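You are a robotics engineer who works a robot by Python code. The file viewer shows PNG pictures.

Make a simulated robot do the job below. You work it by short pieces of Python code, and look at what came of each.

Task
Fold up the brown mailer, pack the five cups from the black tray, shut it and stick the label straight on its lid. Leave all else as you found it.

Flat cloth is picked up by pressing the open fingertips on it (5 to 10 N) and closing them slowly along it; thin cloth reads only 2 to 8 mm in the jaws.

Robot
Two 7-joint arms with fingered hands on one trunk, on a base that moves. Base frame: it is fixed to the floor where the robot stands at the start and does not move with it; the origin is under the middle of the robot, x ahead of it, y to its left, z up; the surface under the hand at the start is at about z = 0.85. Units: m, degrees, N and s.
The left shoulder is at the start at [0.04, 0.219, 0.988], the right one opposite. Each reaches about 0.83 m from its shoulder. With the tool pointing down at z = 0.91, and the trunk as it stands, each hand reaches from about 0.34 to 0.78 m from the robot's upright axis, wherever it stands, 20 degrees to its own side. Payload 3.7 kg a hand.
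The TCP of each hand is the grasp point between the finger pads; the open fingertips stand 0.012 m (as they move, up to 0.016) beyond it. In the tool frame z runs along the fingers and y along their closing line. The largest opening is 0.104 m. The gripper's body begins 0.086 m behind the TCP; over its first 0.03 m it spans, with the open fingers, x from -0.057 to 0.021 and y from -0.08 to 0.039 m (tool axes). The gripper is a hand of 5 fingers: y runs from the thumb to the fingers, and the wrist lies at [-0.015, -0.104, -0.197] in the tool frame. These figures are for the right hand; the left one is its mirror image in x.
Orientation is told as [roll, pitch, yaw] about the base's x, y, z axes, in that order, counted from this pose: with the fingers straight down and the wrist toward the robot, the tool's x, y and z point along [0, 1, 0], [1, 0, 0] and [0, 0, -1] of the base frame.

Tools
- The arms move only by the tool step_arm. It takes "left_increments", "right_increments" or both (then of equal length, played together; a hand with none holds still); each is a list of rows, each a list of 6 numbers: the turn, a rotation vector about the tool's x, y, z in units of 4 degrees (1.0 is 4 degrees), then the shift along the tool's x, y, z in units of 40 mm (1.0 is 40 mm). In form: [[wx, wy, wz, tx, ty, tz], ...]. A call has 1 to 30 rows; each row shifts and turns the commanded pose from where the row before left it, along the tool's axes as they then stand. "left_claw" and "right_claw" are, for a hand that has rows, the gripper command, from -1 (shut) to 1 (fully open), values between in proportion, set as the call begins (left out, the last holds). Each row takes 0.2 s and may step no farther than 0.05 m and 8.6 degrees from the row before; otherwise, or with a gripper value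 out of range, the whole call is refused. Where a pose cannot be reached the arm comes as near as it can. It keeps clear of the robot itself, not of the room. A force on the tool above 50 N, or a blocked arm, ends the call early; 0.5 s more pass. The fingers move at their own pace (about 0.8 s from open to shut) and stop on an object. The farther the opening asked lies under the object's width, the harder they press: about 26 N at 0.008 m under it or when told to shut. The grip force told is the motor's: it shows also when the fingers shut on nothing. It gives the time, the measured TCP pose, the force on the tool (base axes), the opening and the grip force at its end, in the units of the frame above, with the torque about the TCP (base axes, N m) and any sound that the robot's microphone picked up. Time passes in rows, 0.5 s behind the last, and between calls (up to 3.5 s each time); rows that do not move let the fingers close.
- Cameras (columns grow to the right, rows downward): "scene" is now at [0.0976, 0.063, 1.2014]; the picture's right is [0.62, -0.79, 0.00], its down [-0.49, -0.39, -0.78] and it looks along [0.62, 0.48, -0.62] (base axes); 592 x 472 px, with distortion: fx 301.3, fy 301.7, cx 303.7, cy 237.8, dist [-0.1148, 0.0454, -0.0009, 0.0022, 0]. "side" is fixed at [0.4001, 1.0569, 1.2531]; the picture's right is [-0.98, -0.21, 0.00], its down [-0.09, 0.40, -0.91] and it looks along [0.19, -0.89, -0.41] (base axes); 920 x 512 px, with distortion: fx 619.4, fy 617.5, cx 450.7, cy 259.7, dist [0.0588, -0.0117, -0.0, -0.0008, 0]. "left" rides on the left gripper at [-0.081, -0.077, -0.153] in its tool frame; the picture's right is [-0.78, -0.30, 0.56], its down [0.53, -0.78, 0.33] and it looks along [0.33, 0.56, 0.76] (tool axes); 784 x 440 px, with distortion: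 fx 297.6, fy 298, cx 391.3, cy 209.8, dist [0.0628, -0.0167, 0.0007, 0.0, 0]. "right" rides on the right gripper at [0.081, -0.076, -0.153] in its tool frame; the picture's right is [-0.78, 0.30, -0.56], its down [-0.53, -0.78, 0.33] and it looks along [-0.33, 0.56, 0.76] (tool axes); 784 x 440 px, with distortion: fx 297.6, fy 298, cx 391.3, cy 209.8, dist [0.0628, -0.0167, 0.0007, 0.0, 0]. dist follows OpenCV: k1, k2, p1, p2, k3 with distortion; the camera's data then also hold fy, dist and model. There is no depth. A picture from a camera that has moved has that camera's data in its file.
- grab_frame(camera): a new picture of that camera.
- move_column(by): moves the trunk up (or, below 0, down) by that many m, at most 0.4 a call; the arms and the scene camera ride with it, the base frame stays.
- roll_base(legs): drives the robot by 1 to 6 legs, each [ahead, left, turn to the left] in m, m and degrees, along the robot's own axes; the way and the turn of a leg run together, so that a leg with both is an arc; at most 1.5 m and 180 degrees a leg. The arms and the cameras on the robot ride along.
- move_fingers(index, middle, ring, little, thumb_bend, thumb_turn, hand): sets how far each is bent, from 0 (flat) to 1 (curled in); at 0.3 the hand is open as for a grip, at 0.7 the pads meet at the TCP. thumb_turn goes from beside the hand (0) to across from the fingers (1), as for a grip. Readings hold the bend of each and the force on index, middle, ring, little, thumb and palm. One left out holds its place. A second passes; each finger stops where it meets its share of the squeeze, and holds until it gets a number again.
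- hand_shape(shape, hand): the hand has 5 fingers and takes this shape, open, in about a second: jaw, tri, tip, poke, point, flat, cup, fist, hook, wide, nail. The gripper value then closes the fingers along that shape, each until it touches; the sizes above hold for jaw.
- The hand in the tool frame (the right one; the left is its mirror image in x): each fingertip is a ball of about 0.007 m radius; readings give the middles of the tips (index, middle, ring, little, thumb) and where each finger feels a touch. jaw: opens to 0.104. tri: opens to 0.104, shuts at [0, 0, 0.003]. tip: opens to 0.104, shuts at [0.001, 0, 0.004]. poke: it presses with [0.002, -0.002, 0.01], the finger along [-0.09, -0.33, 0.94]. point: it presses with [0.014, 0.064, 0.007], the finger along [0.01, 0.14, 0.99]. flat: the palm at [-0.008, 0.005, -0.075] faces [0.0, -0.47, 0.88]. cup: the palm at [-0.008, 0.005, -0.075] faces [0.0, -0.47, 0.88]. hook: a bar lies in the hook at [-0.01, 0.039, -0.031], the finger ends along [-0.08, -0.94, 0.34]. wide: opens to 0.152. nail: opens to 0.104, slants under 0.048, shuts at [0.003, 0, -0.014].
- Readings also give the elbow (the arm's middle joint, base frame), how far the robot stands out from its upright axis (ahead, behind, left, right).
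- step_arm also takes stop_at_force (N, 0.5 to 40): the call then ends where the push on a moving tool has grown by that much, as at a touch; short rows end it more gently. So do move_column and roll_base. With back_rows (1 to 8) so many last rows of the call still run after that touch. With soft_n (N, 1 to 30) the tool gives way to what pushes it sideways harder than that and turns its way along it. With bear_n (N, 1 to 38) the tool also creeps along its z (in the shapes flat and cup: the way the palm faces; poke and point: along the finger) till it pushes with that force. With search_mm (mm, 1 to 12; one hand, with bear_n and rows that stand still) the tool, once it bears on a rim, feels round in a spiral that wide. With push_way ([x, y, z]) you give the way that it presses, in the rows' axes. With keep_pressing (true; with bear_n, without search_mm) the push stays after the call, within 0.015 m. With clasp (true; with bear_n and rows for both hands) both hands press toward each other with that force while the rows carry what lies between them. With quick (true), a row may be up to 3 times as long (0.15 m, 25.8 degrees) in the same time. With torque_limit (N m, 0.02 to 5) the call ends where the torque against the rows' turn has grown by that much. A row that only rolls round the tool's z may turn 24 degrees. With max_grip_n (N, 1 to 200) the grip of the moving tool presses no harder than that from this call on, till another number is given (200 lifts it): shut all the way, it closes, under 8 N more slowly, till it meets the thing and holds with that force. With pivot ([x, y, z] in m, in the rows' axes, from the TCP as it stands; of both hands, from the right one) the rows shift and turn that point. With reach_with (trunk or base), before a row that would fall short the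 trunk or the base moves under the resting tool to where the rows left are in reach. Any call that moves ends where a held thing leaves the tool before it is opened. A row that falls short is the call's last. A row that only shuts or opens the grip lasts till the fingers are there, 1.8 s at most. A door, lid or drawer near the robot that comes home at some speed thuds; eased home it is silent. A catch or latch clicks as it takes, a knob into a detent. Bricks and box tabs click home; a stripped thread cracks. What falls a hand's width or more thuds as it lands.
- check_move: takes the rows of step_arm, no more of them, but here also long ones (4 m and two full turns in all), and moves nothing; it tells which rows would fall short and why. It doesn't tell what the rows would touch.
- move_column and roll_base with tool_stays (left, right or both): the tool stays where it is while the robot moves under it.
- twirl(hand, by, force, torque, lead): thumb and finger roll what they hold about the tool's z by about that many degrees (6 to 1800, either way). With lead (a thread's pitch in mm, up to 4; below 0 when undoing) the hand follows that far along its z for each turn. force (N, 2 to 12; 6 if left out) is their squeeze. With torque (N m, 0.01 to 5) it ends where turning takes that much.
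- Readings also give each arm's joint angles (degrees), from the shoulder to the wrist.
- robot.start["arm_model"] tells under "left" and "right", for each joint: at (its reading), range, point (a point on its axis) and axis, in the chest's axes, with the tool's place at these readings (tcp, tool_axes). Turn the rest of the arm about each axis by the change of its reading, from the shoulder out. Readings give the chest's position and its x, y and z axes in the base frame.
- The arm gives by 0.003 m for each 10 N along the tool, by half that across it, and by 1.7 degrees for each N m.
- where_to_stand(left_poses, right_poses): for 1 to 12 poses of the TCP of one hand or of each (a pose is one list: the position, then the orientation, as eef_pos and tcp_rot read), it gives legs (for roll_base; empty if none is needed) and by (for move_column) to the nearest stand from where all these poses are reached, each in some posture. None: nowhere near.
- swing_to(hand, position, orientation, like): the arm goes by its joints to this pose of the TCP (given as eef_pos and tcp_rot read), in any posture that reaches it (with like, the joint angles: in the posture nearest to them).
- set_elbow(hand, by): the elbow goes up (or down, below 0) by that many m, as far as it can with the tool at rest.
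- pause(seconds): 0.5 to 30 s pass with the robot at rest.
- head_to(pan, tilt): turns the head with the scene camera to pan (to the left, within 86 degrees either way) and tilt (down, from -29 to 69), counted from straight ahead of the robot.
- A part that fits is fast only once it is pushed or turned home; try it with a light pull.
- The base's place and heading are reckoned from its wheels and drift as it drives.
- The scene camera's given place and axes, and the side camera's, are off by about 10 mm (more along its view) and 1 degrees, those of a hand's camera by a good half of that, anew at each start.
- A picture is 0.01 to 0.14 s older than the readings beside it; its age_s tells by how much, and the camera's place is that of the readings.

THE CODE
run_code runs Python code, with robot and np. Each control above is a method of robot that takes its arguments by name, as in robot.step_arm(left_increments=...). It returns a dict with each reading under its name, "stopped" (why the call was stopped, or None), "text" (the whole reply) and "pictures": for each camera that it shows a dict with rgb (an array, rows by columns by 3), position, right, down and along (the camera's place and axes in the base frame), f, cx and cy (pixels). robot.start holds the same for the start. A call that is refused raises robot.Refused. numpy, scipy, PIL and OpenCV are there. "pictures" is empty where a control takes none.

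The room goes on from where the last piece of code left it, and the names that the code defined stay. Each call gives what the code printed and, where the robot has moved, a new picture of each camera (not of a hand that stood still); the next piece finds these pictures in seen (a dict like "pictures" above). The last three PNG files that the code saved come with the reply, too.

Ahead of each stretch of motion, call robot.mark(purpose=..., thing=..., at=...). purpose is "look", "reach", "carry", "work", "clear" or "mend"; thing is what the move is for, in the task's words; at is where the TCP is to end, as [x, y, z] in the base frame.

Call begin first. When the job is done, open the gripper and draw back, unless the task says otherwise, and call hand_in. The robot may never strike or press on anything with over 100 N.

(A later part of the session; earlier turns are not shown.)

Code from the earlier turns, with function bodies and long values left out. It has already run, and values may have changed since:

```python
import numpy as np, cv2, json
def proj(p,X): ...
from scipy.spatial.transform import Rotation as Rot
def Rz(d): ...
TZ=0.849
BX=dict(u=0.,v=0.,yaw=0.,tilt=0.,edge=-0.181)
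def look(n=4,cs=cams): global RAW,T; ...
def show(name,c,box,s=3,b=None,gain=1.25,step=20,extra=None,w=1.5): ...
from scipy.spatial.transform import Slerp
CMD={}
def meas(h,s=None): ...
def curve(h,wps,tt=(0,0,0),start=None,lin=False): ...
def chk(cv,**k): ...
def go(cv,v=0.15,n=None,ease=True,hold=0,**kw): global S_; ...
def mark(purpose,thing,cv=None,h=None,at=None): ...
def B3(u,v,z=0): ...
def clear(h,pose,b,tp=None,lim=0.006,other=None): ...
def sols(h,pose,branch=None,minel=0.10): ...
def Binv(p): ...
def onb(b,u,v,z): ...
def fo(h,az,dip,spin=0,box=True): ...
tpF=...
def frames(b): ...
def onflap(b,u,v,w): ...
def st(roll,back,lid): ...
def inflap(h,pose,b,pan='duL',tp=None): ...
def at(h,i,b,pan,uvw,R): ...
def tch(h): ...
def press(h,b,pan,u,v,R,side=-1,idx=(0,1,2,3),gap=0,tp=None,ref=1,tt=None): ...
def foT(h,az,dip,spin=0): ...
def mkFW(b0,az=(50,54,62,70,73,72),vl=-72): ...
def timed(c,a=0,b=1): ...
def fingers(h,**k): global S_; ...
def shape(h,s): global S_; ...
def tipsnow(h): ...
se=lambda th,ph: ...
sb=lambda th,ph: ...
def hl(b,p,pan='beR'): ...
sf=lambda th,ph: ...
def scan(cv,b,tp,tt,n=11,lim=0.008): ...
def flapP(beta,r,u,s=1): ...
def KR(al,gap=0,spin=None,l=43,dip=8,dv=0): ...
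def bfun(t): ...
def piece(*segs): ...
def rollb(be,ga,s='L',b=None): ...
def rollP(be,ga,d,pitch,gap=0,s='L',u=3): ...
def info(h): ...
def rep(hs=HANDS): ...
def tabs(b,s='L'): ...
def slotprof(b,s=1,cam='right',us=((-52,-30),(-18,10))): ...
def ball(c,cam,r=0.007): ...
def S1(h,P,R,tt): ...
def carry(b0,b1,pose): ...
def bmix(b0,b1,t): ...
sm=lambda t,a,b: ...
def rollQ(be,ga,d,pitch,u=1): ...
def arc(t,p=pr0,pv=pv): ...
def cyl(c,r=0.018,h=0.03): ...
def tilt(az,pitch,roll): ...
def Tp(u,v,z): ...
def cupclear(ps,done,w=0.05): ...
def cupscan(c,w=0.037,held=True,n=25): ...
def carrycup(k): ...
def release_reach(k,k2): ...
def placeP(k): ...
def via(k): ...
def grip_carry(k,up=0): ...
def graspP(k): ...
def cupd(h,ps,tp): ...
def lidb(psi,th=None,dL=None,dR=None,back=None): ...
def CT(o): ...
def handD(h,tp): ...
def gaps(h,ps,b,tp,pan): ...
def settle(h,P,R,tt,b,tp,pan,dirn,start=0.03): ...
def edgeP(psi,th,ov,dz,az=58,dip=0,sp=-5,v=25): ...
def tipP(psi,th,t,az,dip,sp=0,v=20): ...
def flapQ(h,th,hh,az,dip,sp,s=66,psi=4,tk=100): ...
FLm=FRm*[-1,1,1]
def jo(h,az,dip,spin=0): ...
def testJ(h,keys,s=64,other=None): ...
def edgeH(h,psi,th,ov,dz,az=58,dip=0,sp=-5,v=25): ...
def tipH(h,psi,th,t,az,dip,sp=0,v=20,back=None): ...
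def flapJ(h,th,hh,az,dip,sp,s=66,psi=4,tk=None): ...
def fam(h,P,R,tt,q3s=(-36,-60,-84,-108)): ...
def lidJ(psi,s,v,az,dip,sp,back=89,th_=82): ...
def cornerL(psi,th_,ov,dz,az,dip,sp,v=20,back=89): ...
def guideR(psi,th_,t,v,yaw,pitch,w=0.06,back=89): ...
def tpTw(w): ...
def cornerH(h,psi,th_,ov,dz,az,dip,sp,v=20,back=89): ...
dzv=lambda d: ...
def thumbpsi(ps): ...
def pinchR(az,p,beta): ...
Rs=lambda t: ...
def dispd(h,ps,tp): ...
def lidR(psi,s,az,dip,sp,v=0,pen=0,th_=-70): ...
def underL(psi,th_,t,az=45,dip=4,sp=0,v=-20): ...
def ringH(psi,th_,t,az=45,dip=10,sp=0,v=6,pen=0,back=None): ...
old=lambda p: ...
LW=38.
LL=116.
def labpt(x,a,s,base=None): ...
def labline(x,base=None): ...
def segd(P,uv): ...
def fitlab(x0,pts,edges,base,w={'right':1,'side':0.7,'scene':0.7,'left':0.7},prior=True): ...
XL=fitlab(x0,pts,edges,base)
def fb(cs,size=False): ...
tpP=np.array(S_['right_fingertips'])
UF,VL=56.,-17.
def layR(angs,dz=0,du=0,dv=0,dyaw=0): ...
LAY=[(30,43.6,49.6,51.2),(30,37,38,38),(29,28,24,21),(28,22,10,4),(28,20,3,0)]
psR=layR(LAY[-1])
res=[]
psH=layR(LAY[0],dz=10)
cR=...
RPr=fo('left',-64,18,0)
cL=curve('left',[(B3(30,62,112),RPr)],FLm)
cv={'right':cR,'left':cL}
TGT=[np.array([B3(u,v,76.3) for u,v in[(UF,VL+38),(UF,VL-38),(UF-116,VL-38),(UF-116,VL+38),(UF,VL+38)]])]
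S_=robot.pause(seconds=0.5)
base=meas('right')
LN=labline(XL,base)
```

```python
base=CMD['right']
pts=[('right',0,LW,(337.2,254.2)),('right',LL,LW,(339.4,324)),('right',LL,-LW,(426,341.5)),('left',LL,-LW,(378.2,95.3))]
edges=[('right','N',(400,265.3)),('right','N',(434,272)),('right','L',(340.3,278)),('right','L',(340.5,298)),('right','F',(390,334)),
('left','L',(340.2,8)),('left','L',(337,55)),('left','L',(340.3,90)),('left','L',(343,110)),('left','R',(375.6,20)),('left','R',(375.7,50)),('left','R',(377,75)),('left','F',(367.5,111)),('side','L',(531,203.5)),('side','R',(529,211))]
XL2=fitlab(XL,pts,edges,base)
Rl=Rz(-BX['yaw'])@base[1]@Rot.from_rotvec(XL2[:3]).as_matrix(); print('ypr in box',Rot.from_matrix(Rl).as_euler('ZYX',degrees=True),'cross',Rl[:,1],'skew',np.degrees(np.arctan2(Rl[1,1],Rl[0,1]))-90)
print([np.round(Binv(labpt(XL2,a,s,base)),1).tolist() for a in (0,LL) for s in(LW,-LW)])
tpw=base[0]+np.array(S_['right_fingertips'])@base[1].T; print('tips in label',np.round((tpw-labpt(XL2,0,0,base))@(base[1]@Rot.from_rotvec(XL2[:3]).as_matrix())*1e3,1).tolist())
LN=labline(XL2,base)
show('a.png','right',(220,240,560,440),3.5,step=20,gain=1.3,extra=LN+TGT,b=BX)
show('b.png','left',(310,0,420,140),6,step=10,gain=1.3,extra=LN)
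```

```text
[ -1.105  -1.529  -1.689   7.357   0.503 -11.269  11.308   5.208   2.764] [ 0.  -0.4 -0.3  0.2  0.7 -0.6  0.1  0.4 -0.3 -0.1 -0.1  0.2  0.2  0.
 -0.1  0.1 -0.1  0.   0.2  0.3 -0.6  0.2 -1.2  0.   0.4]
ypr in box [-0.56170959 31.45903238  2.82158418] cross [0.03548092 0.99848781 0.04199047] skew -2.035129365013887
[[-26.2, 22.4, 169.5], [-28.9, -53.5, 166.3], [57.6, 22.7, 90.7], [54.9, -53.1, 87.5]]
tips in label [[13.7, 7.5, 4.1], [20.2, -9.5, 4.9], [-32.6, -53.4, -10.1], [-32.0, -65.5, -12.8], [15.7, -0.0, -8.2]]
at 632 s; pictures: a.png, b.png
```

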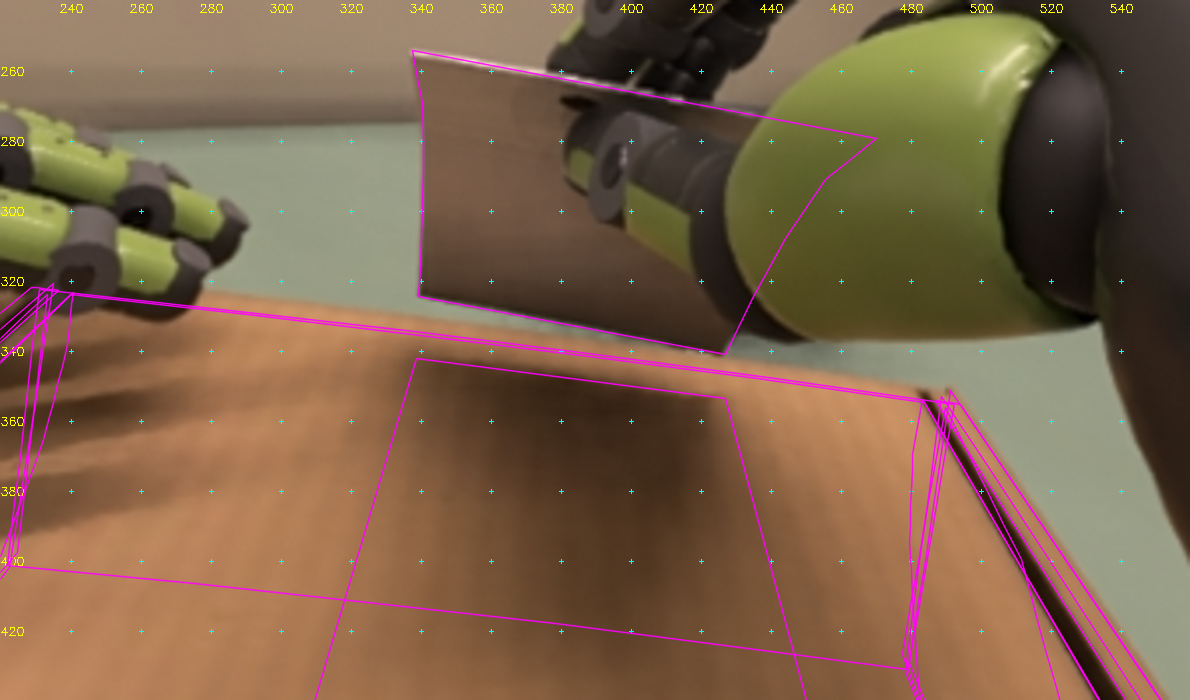

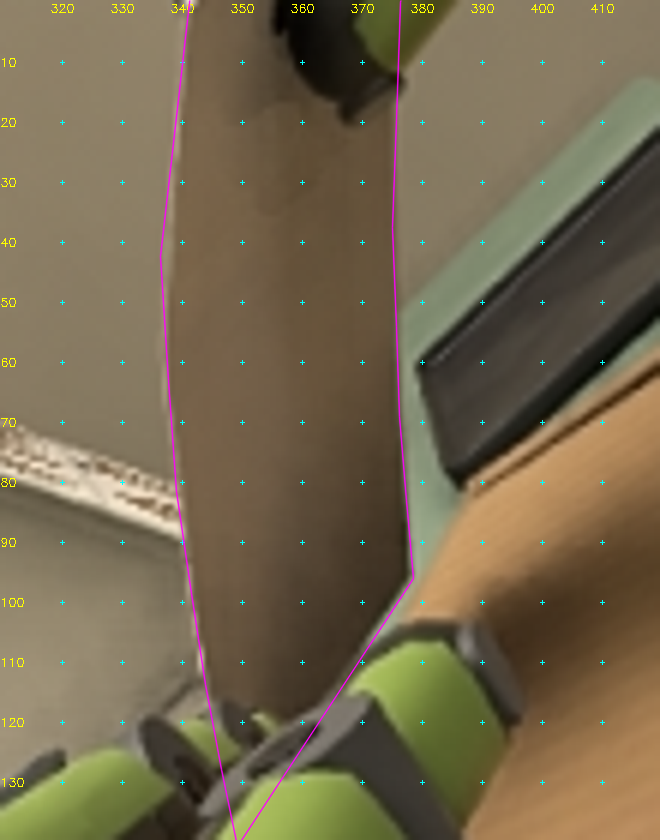

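```python
XL=XL2; RLab=Rot.from_rotvec(XL[:3]).as_matrix(); OLab=XL[3:6]*1e-3
wp=[layR((30,41.5,47,49.5),dz=4)]+[layR(a) for a in LAY[1:]]
cv={'right':curve('right',wp)}; print(clear('right',wp[-1],BX,np.array(S_['right_fingertips']),lim=0.012,other=('left',meas('left'),tpF['left'])))
mark('carry','label',cv,'right')
go(cv,v=0.04,hold=1); info('right')
look(8); base=CMD['right']; x=XL.copy(); x[6:9]=[-8,-17,-3]; LN=labline(x,base)
show('a.png','right',(220,200,560,400),3.5,step=20,gain=1.3,extra=LN)
show('b.png','left',(320,0,530,200),5.5,step=10,gain=1.3,extra=TGT)
show('c.png','scene',(115,190,305,315),6,step=10,gain=1.0,extra=TGT)
```

```text
{'thb/front': 3, 'thbT/front': 8, 'thb/lid': 3, 'thbT/lid': 3, 'thb/tuck': 7, 'thbT/tuck': 7}
t 634.6 stopped: None {}
  left tcp [ 36.  102.4  51.6] err [ 1.7  1.4 -2.4] 0.1deg F [-0.5  1.1 -0.1] ff [0.0, 0.1, 0.0, 0.1, 0.0, 0.0] open 0.0001 q [84, 13, -122, 15, 1, 86, 76] elb z 0.26
  right tcp [-63.  -25.   93.7] err [1.  0.6 0.3] 0.3deg F [ 0.9 -0.2  0.9] ff [2.5, 2.1, 0.1, 0.0, 3.8, 0.1] open 0.0013 q [23, 7, -62, 105, -71, -78, 96] elb z 0.01
[[0.0081, 0.0035, 0.0045], [-0.0085, 0.0072, 0.0016], [-0.0251, -0.0043, -0.0655], [-0.0363, -0.005, -0.0708], [0.0005, -0.0069, 0.0015]] [0.7, 0.71, 1.0, 1.0, 0.71, 1.0] grip 7.2
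[[-41.0, -8.0, 98.0], [-35.0, -24.0, 96.0], [-88.0, -69.0, 108.0], [-89.0, -81.0, 106.0], [-46.0, -15.0, 88.0]] [[0.0074, -0.0005, 0.0046], [-0.0092, 0.0023, 0.0017], None, None, [0.0009, -0.0003, 0.0029]] {}
at 635 s; pictures: scene, right, side, a.png, b.png, c.png
```

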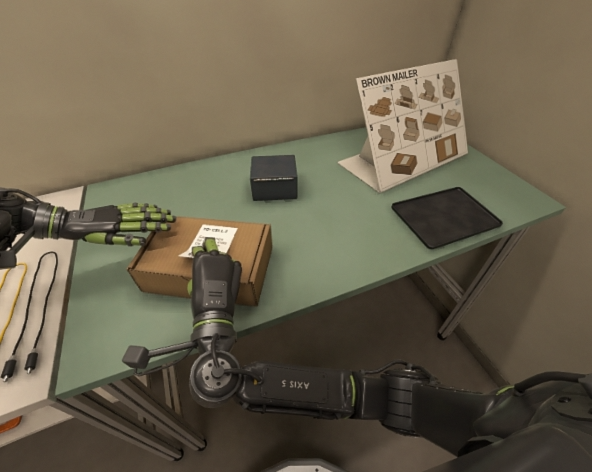

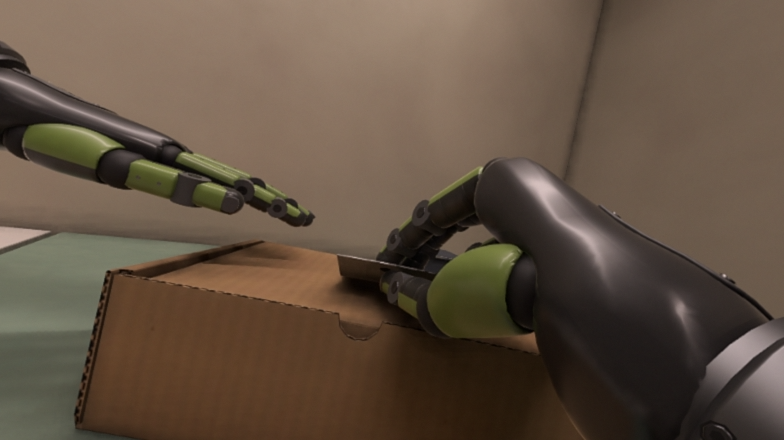

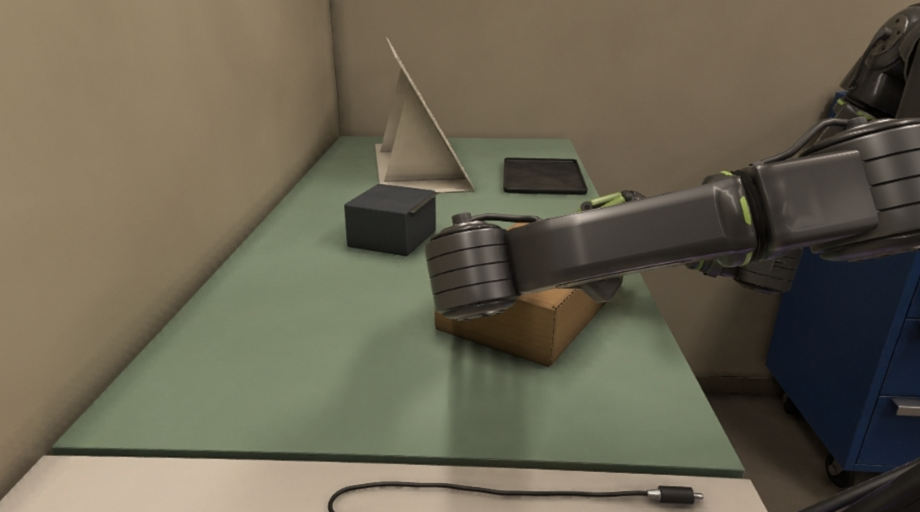

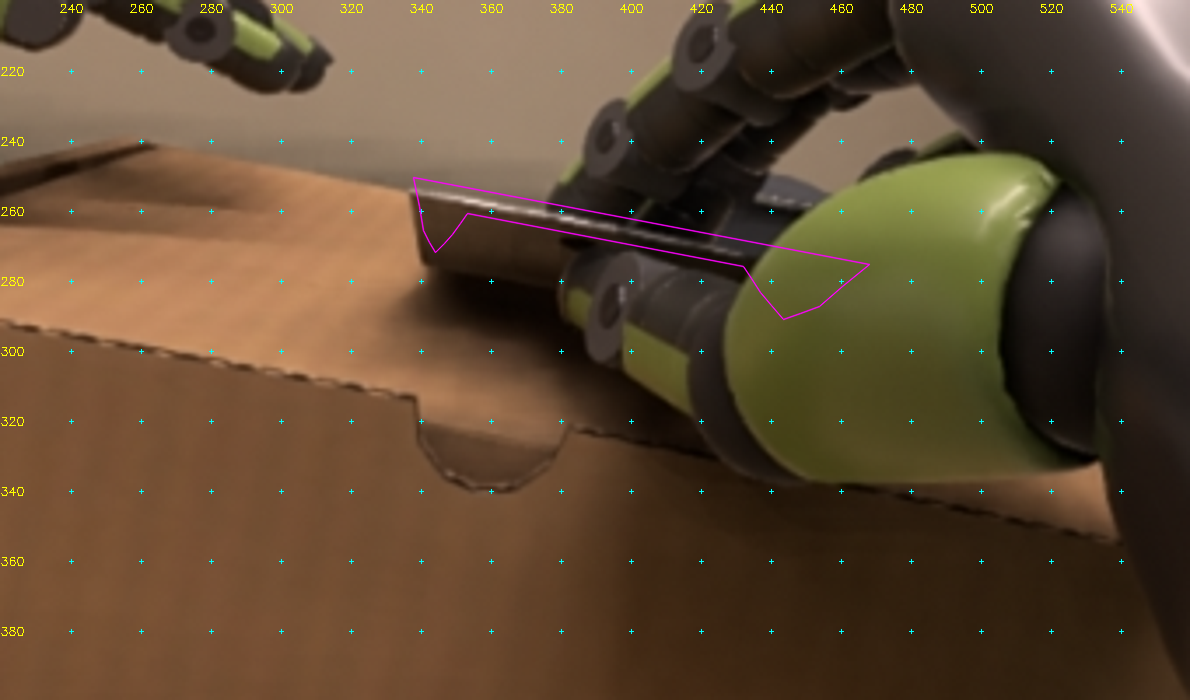

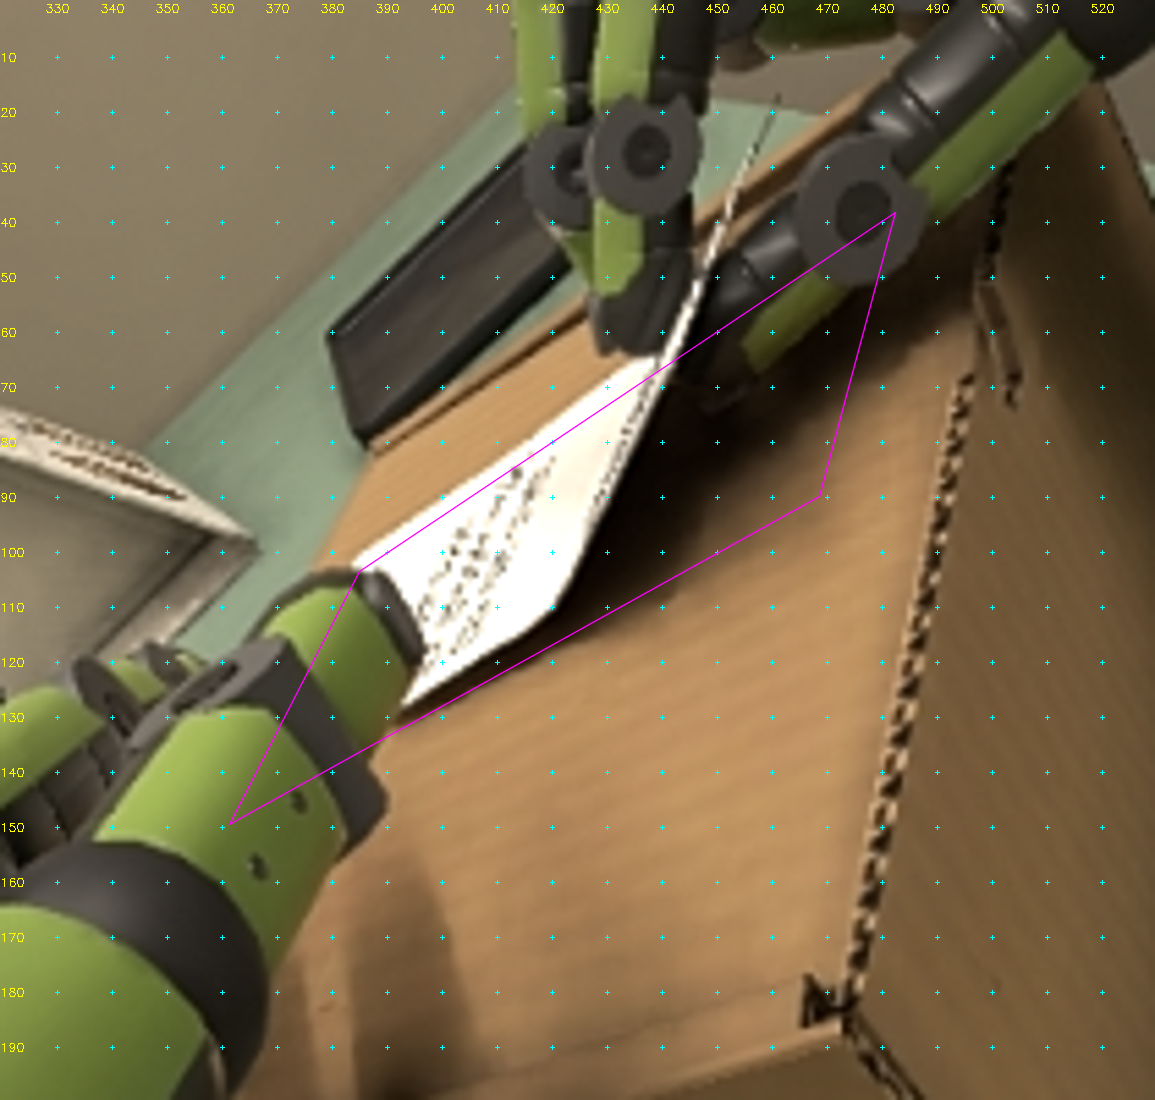

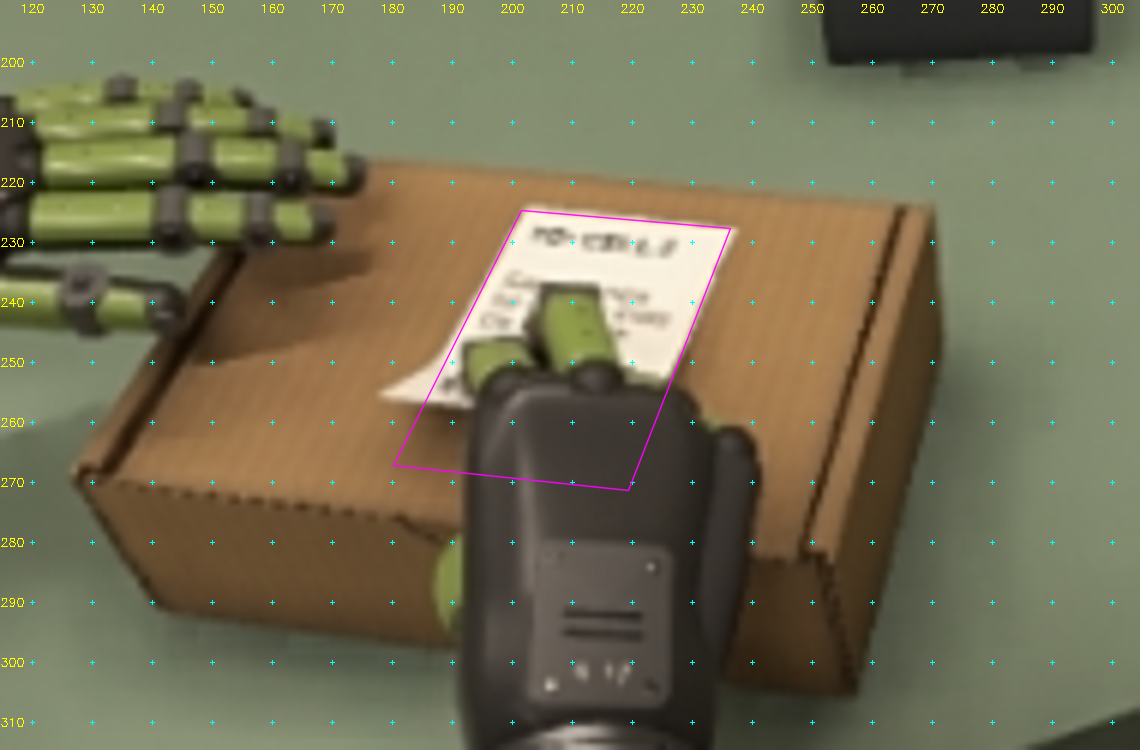

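```python
import cv2 as _cv
from PIL import Image
def rect(c,z=77,s=4,ur=(-95,95),vr=(-135,135),tilt=0.026):
    us=np.arange(ur[1],ur[0],-1/s); vs=np.arange(vr[1],vr[0],-1/s); U,V=np.meshgrid(us,vs,indexing='ij')
    X=np.c_[U.ravel(),V.ravel(),z+tilt*(U.ravel()-56)]*1e-3@Rz(BX['yaw']).T+[BX['u'],BX['v'],TZ]
    uv=proj(T[c],X).astype(np.float32).reshape(len(us),len(vs),2)
    return _cv.remap(np.asarray(T[c]['rgb']).astype(np.float32),uv[...,0],uv[...,1],_cv.INTER_CUBIC),us,vs
def edgeline(G,us,vs,axis,rng,win,mode):
    "line through the steepest (or darkest) points; gives place at mid and angle (deg, + = anticlockwise from above)"
    P=[]
    for t in np.arange(*rng,1.):
        if axis=='u': prof=G[np.argmin(abs(us-t))]; co=vs
        else: prof=G[:,np.argmin(abs(vs-t))]; co=us
        k=(co>win[0])&(co<win[1]); g=abs(np.gradient(prof))[k] if mode=='edge' else (prof[k].max()-prof[k])
        w=np.maximum(g-0.6*g.max(),0); P.append((t,(co[k]*w).sum()/w.sum()))
    P=np.array(P); a,b0=np.polyfit(P[:,0],P[:,1],1)
    return round(a*P[:,0].mean()+b0,1),round(np.degrees(np.arctan(a))*(1 if axis=='u' else -1),2)
I,us,vs=rect('scene'); Image.fromarray(np.clip(I,0,255).astype(np.uint8)).save('a.png')
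Bl=I[...,2]; RG=I[...,0]-I[...,1]; Gy=I.mean(2)
print('label far',edgeline(Bl,us,vs,'v',(-50,16),(48,66),'edge'),'right',edgeline(Bl,us,vs,'u',(0,50),(-63,-48),'edge'),'left',edgeline(Bl,us,vs,'u',(0,50),(14,30),'edge'))
print('lid back',edgeline(RG,us,vs,'v',(-105,75),(68,90),'edge'),'right gap',edgeline(Gy,us,vs,'u',(-70,68),(-118,-106),'dark'))
```

```text
label far (np.float64(55.3), np.float64(1.52)) right (np.float64(-55.8), np.float64(-2.37)) left (np.float64(21.3), np.float64(-3.18))
lid back (np.float64(74.3), np.float64(-0.21)) right gap (np.float64(-112.0), np.float64(-0.34))
at 635 s; pictures: a.png
```

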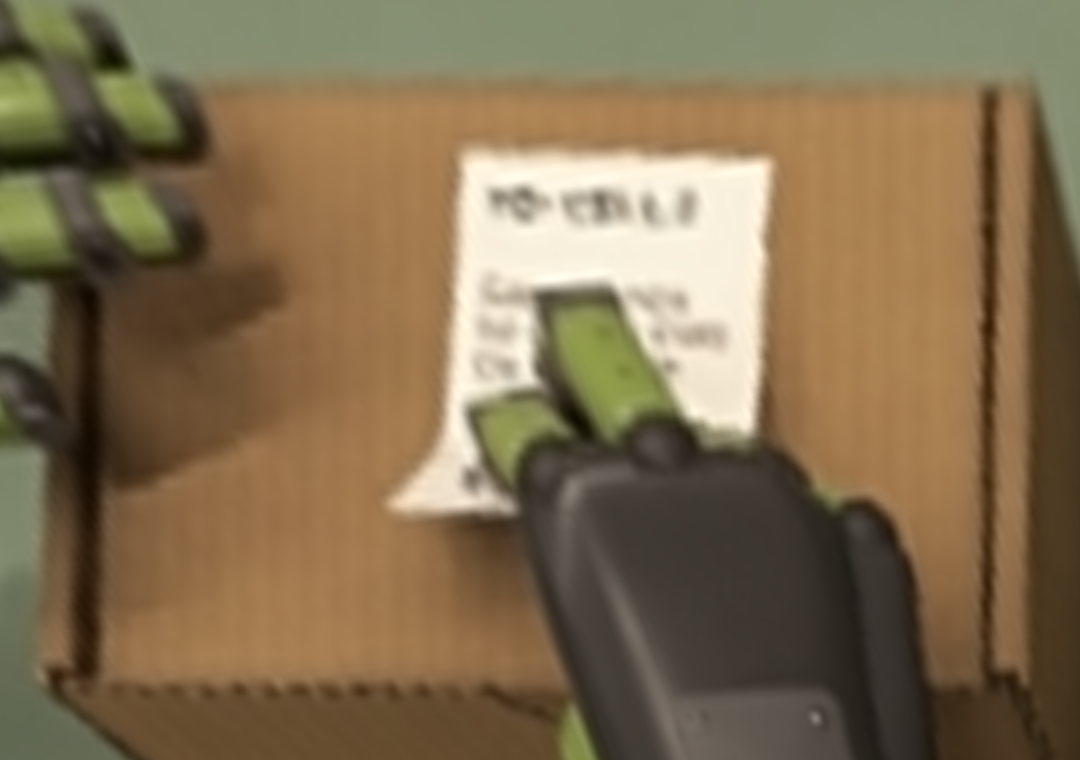

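```python
print('label far',edgeline(Bl,us,vs,'v',(-52,17),(52.5,66),'edge'),'right(far strip)',edgeline(Bl,us,vs,'u',(28,53),(-63,-50),'edge'),'left(far strip)',edgeline(Bl,us,vs,'u',(28,53),(16,28),'edge'))
print('lid back',edgeline(RG,us,vs,'v',(-105,75),(68,90),'edge'),edgeline(Bl,us,vs,'v',(-105,75),(68,90),'edge'))
```

```text
label far (np.float64(56.2), np.float64(-1.49)) right(far strip) (np.float64(-56.5), np.float64(-3.86)) left(far strip) (np.float64(20.4), np.float64(-2.73))
lid back (np.float64(74.3), np.float64(-0.21)) (np.float64(75.0), np.float64(-0.31))
at 635 s; pictures: none, as the robot has not moved
```

```python
c0=B3(41,-18,77); p,R=CMD['right']; Q=Rz(1.4)
cR=curve('right',[(c0+Q@(p-c0),Q@R)])
cL=curve('left',[(B3(37,18,99),RPr)],FLm)
cv={'right':cR,'left':cL}; print(clear('left',cL[0](1),BX,tpF['left'],lim=0.02,other=('right',cR[0](1),tpP)))
mark('reach','label',cv,'left')
go(cv,v=0.07,hold=1); info('right'); info('left')
look(8,cs=['scene','left'])
I,us,vs=rect('scene'); Image.fromarray(np.clip(I,0,255).astype(np.uint8)).save('a.png')
Bl=I[...,2]; RG=I[...,0]-I[...,1]; Gy=I.mean(2)
print('label far',edgeline(Bl,us,vs,'v',(-52,-10),(52.5,66),'edge'),'right',edgeline(Bl,us,vs,'u',(5,53),(-63,-50),'edge'))
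print('lid back',edgeline(RG,us,vs,'v',(-105,-10),(68,90),'edge'),'right gap',edgeline(Gy,us,vs,'u',(-70,68),(-118,-106),'dark'))
```

```text
{'idxT/lid': 16, 'midT/lid': 17, 'ringT/lid': 16}
t 635.9 stopped: None {}
  left tcp [18.9 57.9 38.9] err [ 0.1 -1.3 -2.1] 0.3deg F [ 0.6 -0.3  0.4] ff [0.1, 0.0, 0.1, 0.0, 0.0, 0.0] open 0.0001 q [88, 18, -122, 36, -1, 70, 77] elb z 0.28
  right tcp [-64.2 -25.9  93.9] err [0.9 1.5 0.5] 0.3deg F [ 0.2  0.4 -0.4] ff [2.6, 1.9, 0.0, 0.0, 3.9, 0.0] open 0.0013 q [22, 8, -62, 106, -70, -76, 96] elb z 0.01
[[0.0077, 0.0056, 0.0044], [-0.0085, 0.0072, 0.0016], [-0.0251, -0.0043, -0.0655], [-0.0363, -0.005, -0.0708], [0.0005, -0.0069, 0.0015]] [0.7, 0.71, 1.0, 1.0, 0.71, 1.0] grip 7.0
[[-40.0, -10.0, 100.0], [-36.0, -26.0, 96.0], [-87.0, -72.0, 108.0], [-88.0, -84.0, 106.0], [-47.0, -16.0, 88.0]] [[0.0076, -0.0007, 0.0036], [-0.0101, 0.0023, 0.0005], None, None, [0.0018, -0.0005, 0.0032]] {}
[[-0.0114, 0.0958, -0.0238], [0.0109, 0.1062, -0.0188], [0.0335, 0.0972, -0.0243], [0.0546, 0.0757, -0.0366], [-0.0418, 0.0569, -0.0469]] [0.0, 0.0, 0.0, 0.01, 0.32, 0.0] grip 0.0
[[13.0, 19.0, 97.0], [38.0, 18.0, 96.0], [53.0, 38.0, 98.0], [61.0, 69.0, 101.0], [-34.0, 45.0, 104.0]] None {}
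label far (np.float64(55.2), np.float64(-2.2)) right (np.float64(-57.1), np.float64(-2.37))
lid back (np.float64(73.5), np.float64(0.07)) right gap (np.float64(-113.1), np.float64(-0.18))
at 636 s; pictures: scene, left, side, a.png
```

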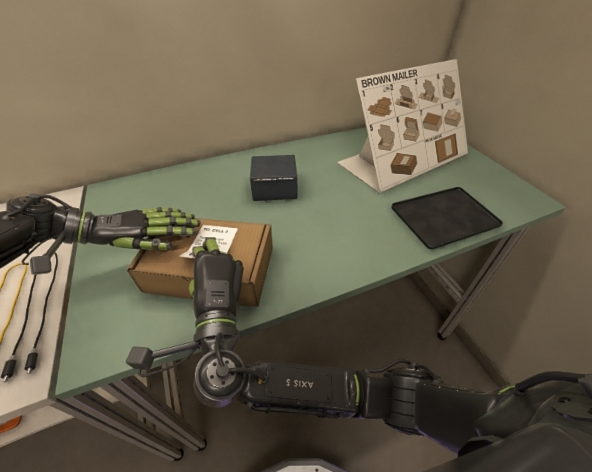

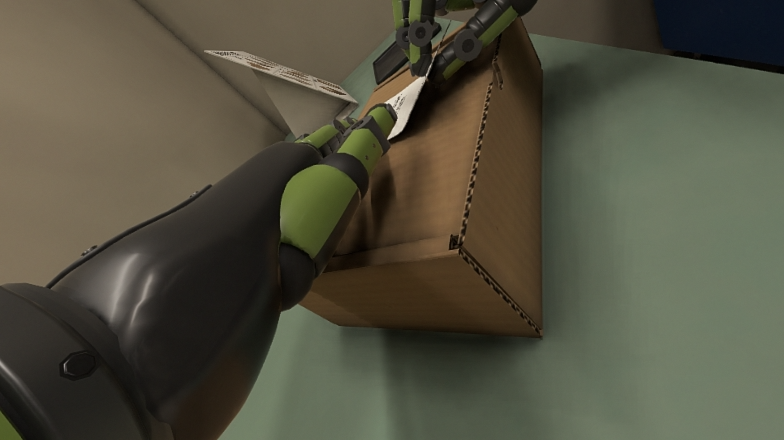

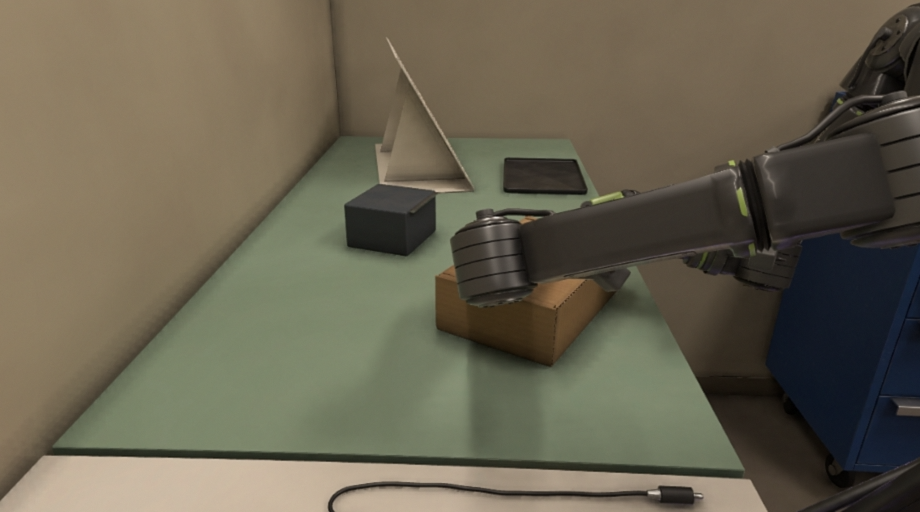

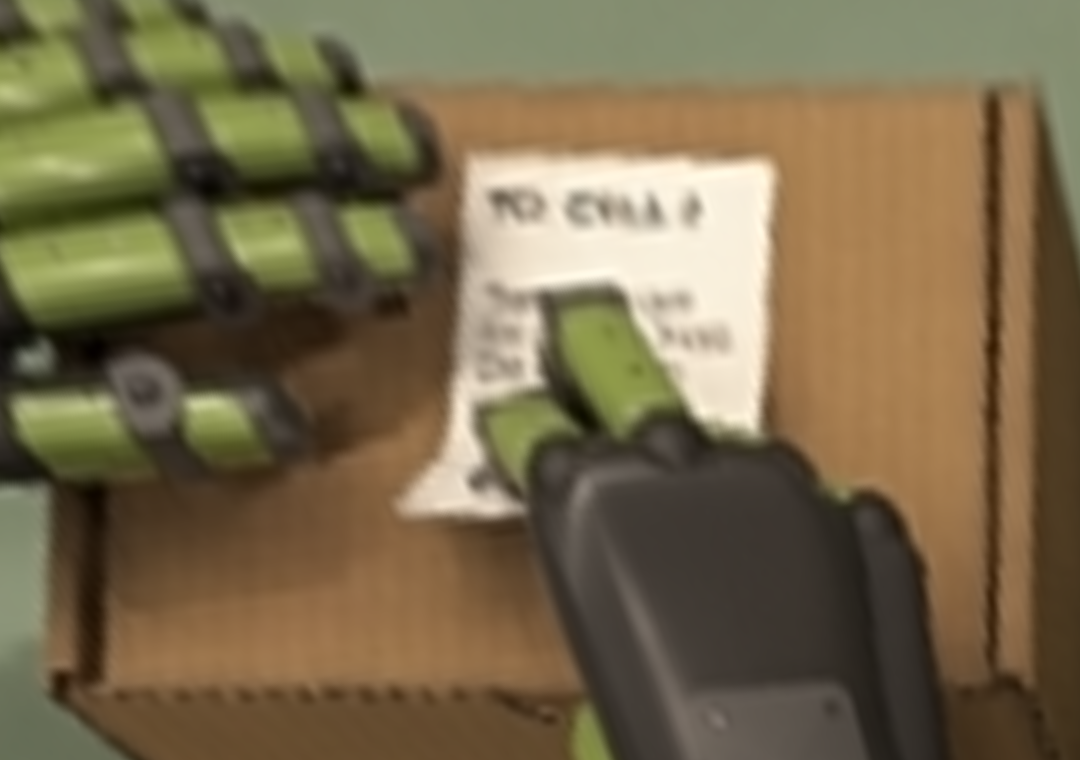

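```python
cL=curve('left',[(B3(39.5,-4,89),None),(B3(40,-6,77.5),RPr)],FLm); cv={'left':cL}
print(clear('left',cL[0](1),BX,tpF['left'],lim=0.02,other=('right',CMD['right'],tpP)))
mark('work','label',cv,'left')
go(cv,v=0.04,hold=2); info('left'); info('right')
look(6)
I,us,vs=rect('scene'); Image.fromarray(np.clip(I,0,255).astype(np.uint8)).save('a.png')
show('b.png','right',(220,180,560,400),3.5,step=20,gain=1.3)
show('c.png','left',(320,0,530,200),5.5,step=10,gain=1.2)
```

```text
{'ring/back': 20, 'ringT/back': 10, 'lit/back': 16, 'litT/back': 4, 'idx/lid': 6, 'idxT/lid': -5, 'palm/lid': 16, 'mid/lid': 7, 'midT/lid': -5, 'ring/lid': 5, 'ringT/lid': -6, 'lit/lid': 11, 'litT/lid': -1, 'thb/lid': 2, 'thbT/lid': 2, 'palm/feL': 20, 'thb/feL': 9, 'palm/duL': 16, 'lit/duL': 18, 'thb/duL': 7, 'palm/outL': 15, 'thb/outL': 7, 'palm/topL': 15, 'lit/topL': 18, 'thb/topL': 4, 'palm/inL': 15, 'lit/inL': 18, 'thb/inL': 4, 'thbT/hand': 13}
t 637.8 stopped: None {}
  left tcp [12.6 35.5 19.5] err [ 2.8 -1.3  0. ] 1.2deg F [-1.4  1.7  5. ] ff [1.2, 2.3, 1.4, 0.1, 0.3, 0.0] open 0.0001 q [86, 17, -121, 39, 0, 67, 76] elb z 0.27
  right tcp [-64.3 -26.1  93.9] err [0.8 1.3 0.5] 0.4deg F [-0.3 -0.6 -0.6] ff [2.4, 2.0, 0.1, 0.0, 4.1, 0.0] open 0.0013 q [22, 8, -62, 106, -70, -76, 96] elb z 0.01
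[[-0.0113, 0.0972, -0.0257], [0.0099, 0.1082, -0.0202], [0.0324, 0.0987, -0.0247], [0.0546, 0.0757, -0.0366], [-0.0418, 0.0569, -0.0469]] [0.0, 0.0, 0.0, 0.01, 0.32, 0.0] grip 0.1
[[17.0, -4.0, 81.0], [42.0, -5.0, 81.0], [57.0, 14.0, 81.0], [66.0, 47.0, 83.0], [-30.0, 24.0, 85.0]] [[-0.0142, 0.0947, -0.0203], [0.0116, 0.1066, -0.016], [0.0327, 0.0958, -0.0201], None, None] {}
[[0.0077, 0.0043, 0.0047], [-0.0085, 0.0072, 0.0016], [-0.0251, -0.0043, -0.0655], [-0.0363, -0.005, -0.0708], [0.0005, -0.0069, 0.0015]] [0.7, 0.71, 1.0, 1.0, 0.71, 1.0] grip 7.2
[[-41.0, -10.0, 98.0], [-36.0, -26.0, 96.0], [-87.0, -72.0, 109.0], [-88.0, -84.0, 106.0], [-47.0, -16.0, 88.0]] [[0.0065, -0.0011, 0.0039], [-0.0092, 0.0021, 0.0018], None, None, [0.001, 0.0008, 0.0032]] {}
at 638 s; pictures: scene, left, side, a.png, b.png, c.png
```

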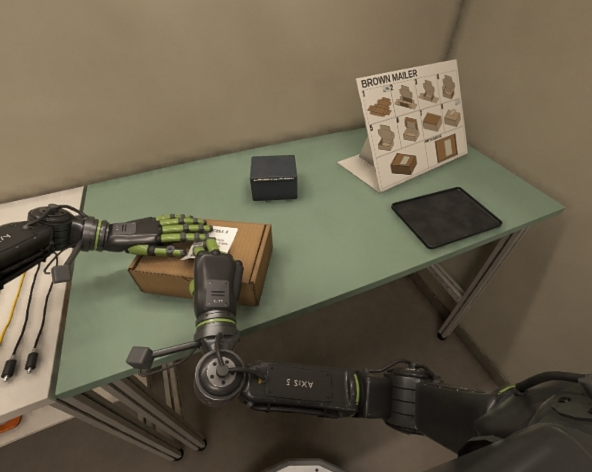

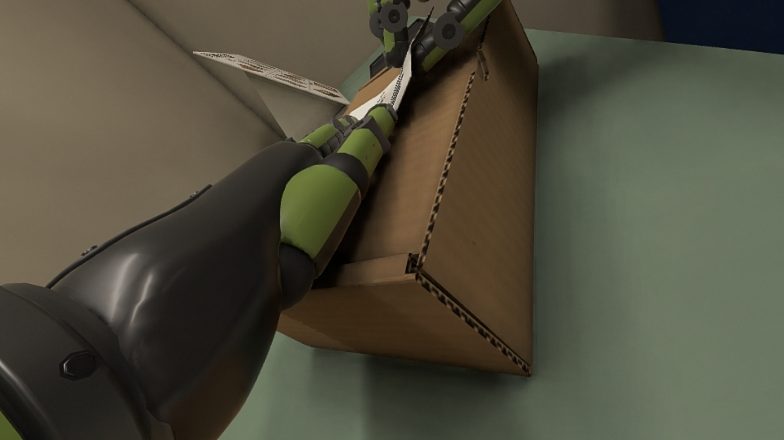

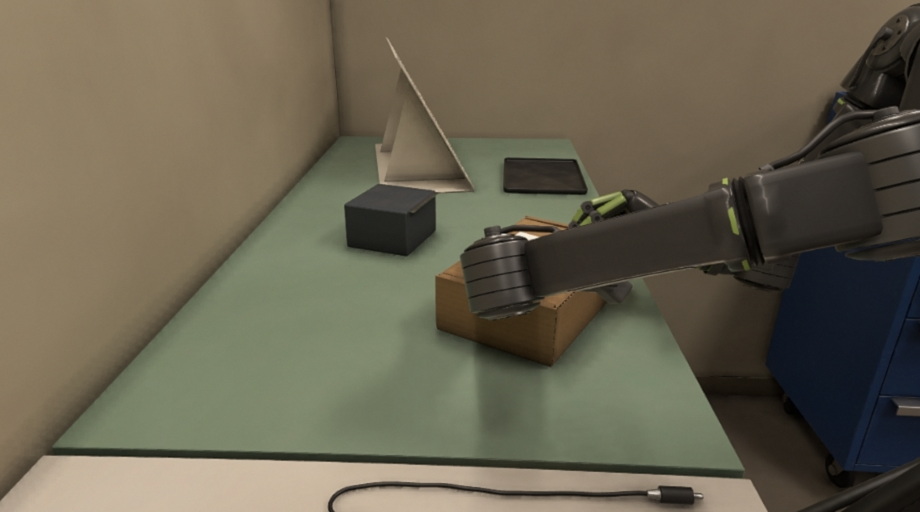

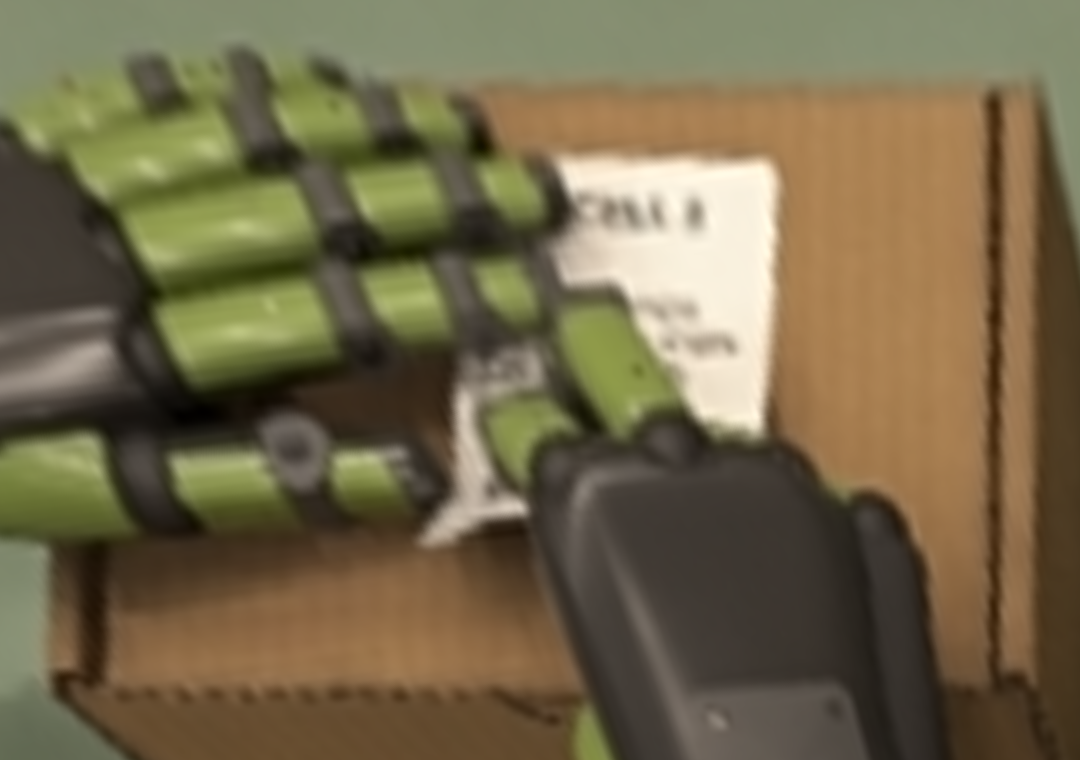

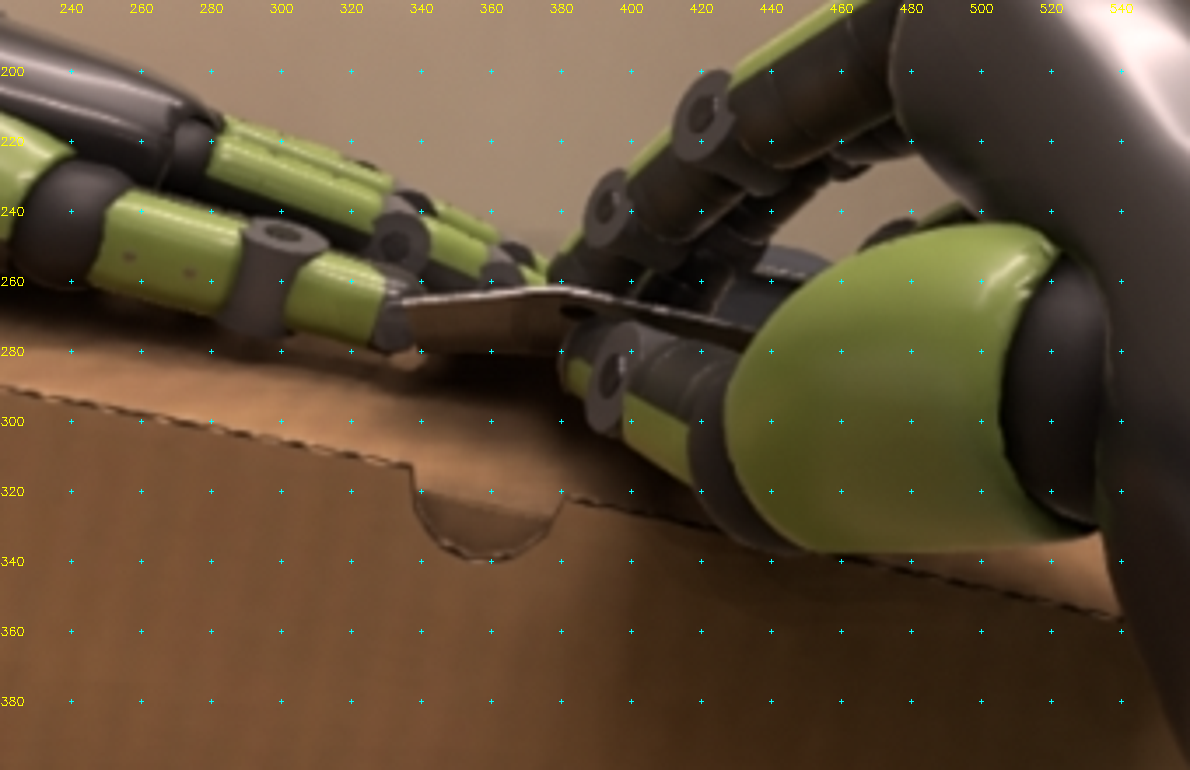

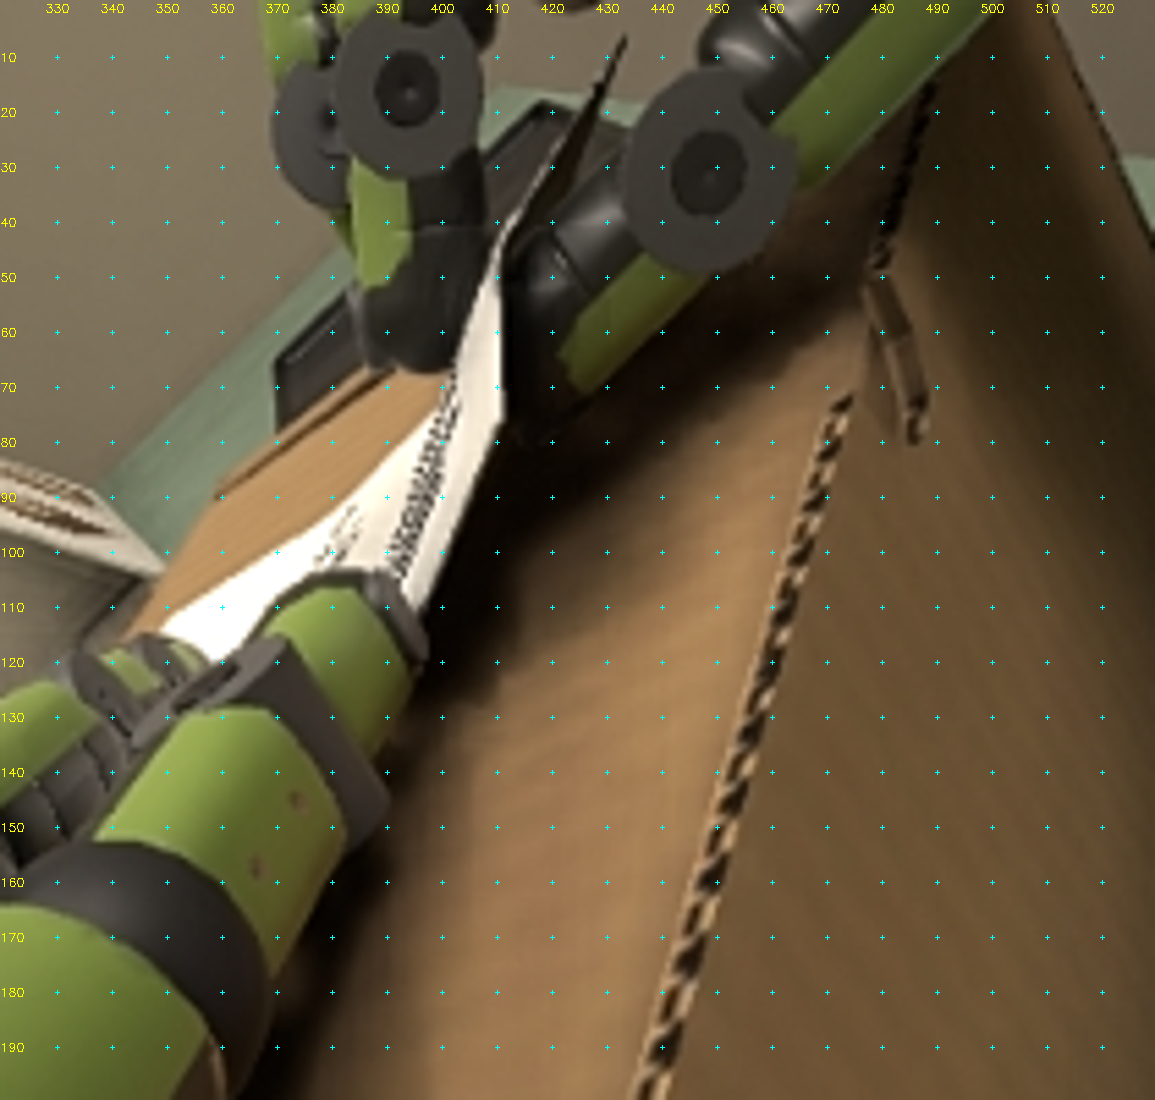

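```python
p,R=CMD['right']; yv=R[:,1]; bu=Rz(BX['yaw'])@[1,0,0]; print(np.round(Rz(-BX['yaw'])@yv,2))
p1=p+yv*0.008; p2=p1-bu*0.030+[0,0,0.002]; p3=p1-bu*0.055+[0,0,0.008]-Rz(BX['yaw'])@[0,0.008,0]
cR=curve('right',[(p1,R),(p2,R),(p3,R)]); cv={'right':cR}
for t,w in[(0.13,0.02),(0.3,0.02),(0.5,0.02),(0.75,0.02),(1,0.02)]: print(clear('right',cR[0](t),BX,tpTw(w),lim=0.008,other=('left',meas('left'),tpF['left'])))
chk(cv,v=0.04)
```

```text
[ 0.55 -0.14  0.82]
{'thb/front': 2, 'thbT/front': 4, 'thb/lid': 0, 'thbT/lid': 0, 'thb/tuck': 4, 'thbT/tuck': 4}
{'thb/front': 0, 'thbT/front': 0, 'thb/lid': 1, 'thbT/lid': 1, 'thb/tuck': 2, 'thbT/tuck': 2}
{'thb/front': 5, 'thbT/front': 0, 'thbT/lid': 4, 'thbT/tuck': 4}
{'thbT/front': 5}
{}
rows 9 every row is in reach
right fingertips at the last pose, as now bent (base frame): [[0.358, 0.323, 0.963], [0.358, 0.306, 0.96], [0.294, 0.281, 0.972], [0.289, 0.27, 0.97], [0.352, 0.318, 0.952]]
at 638 s; pictures: scene, side
```

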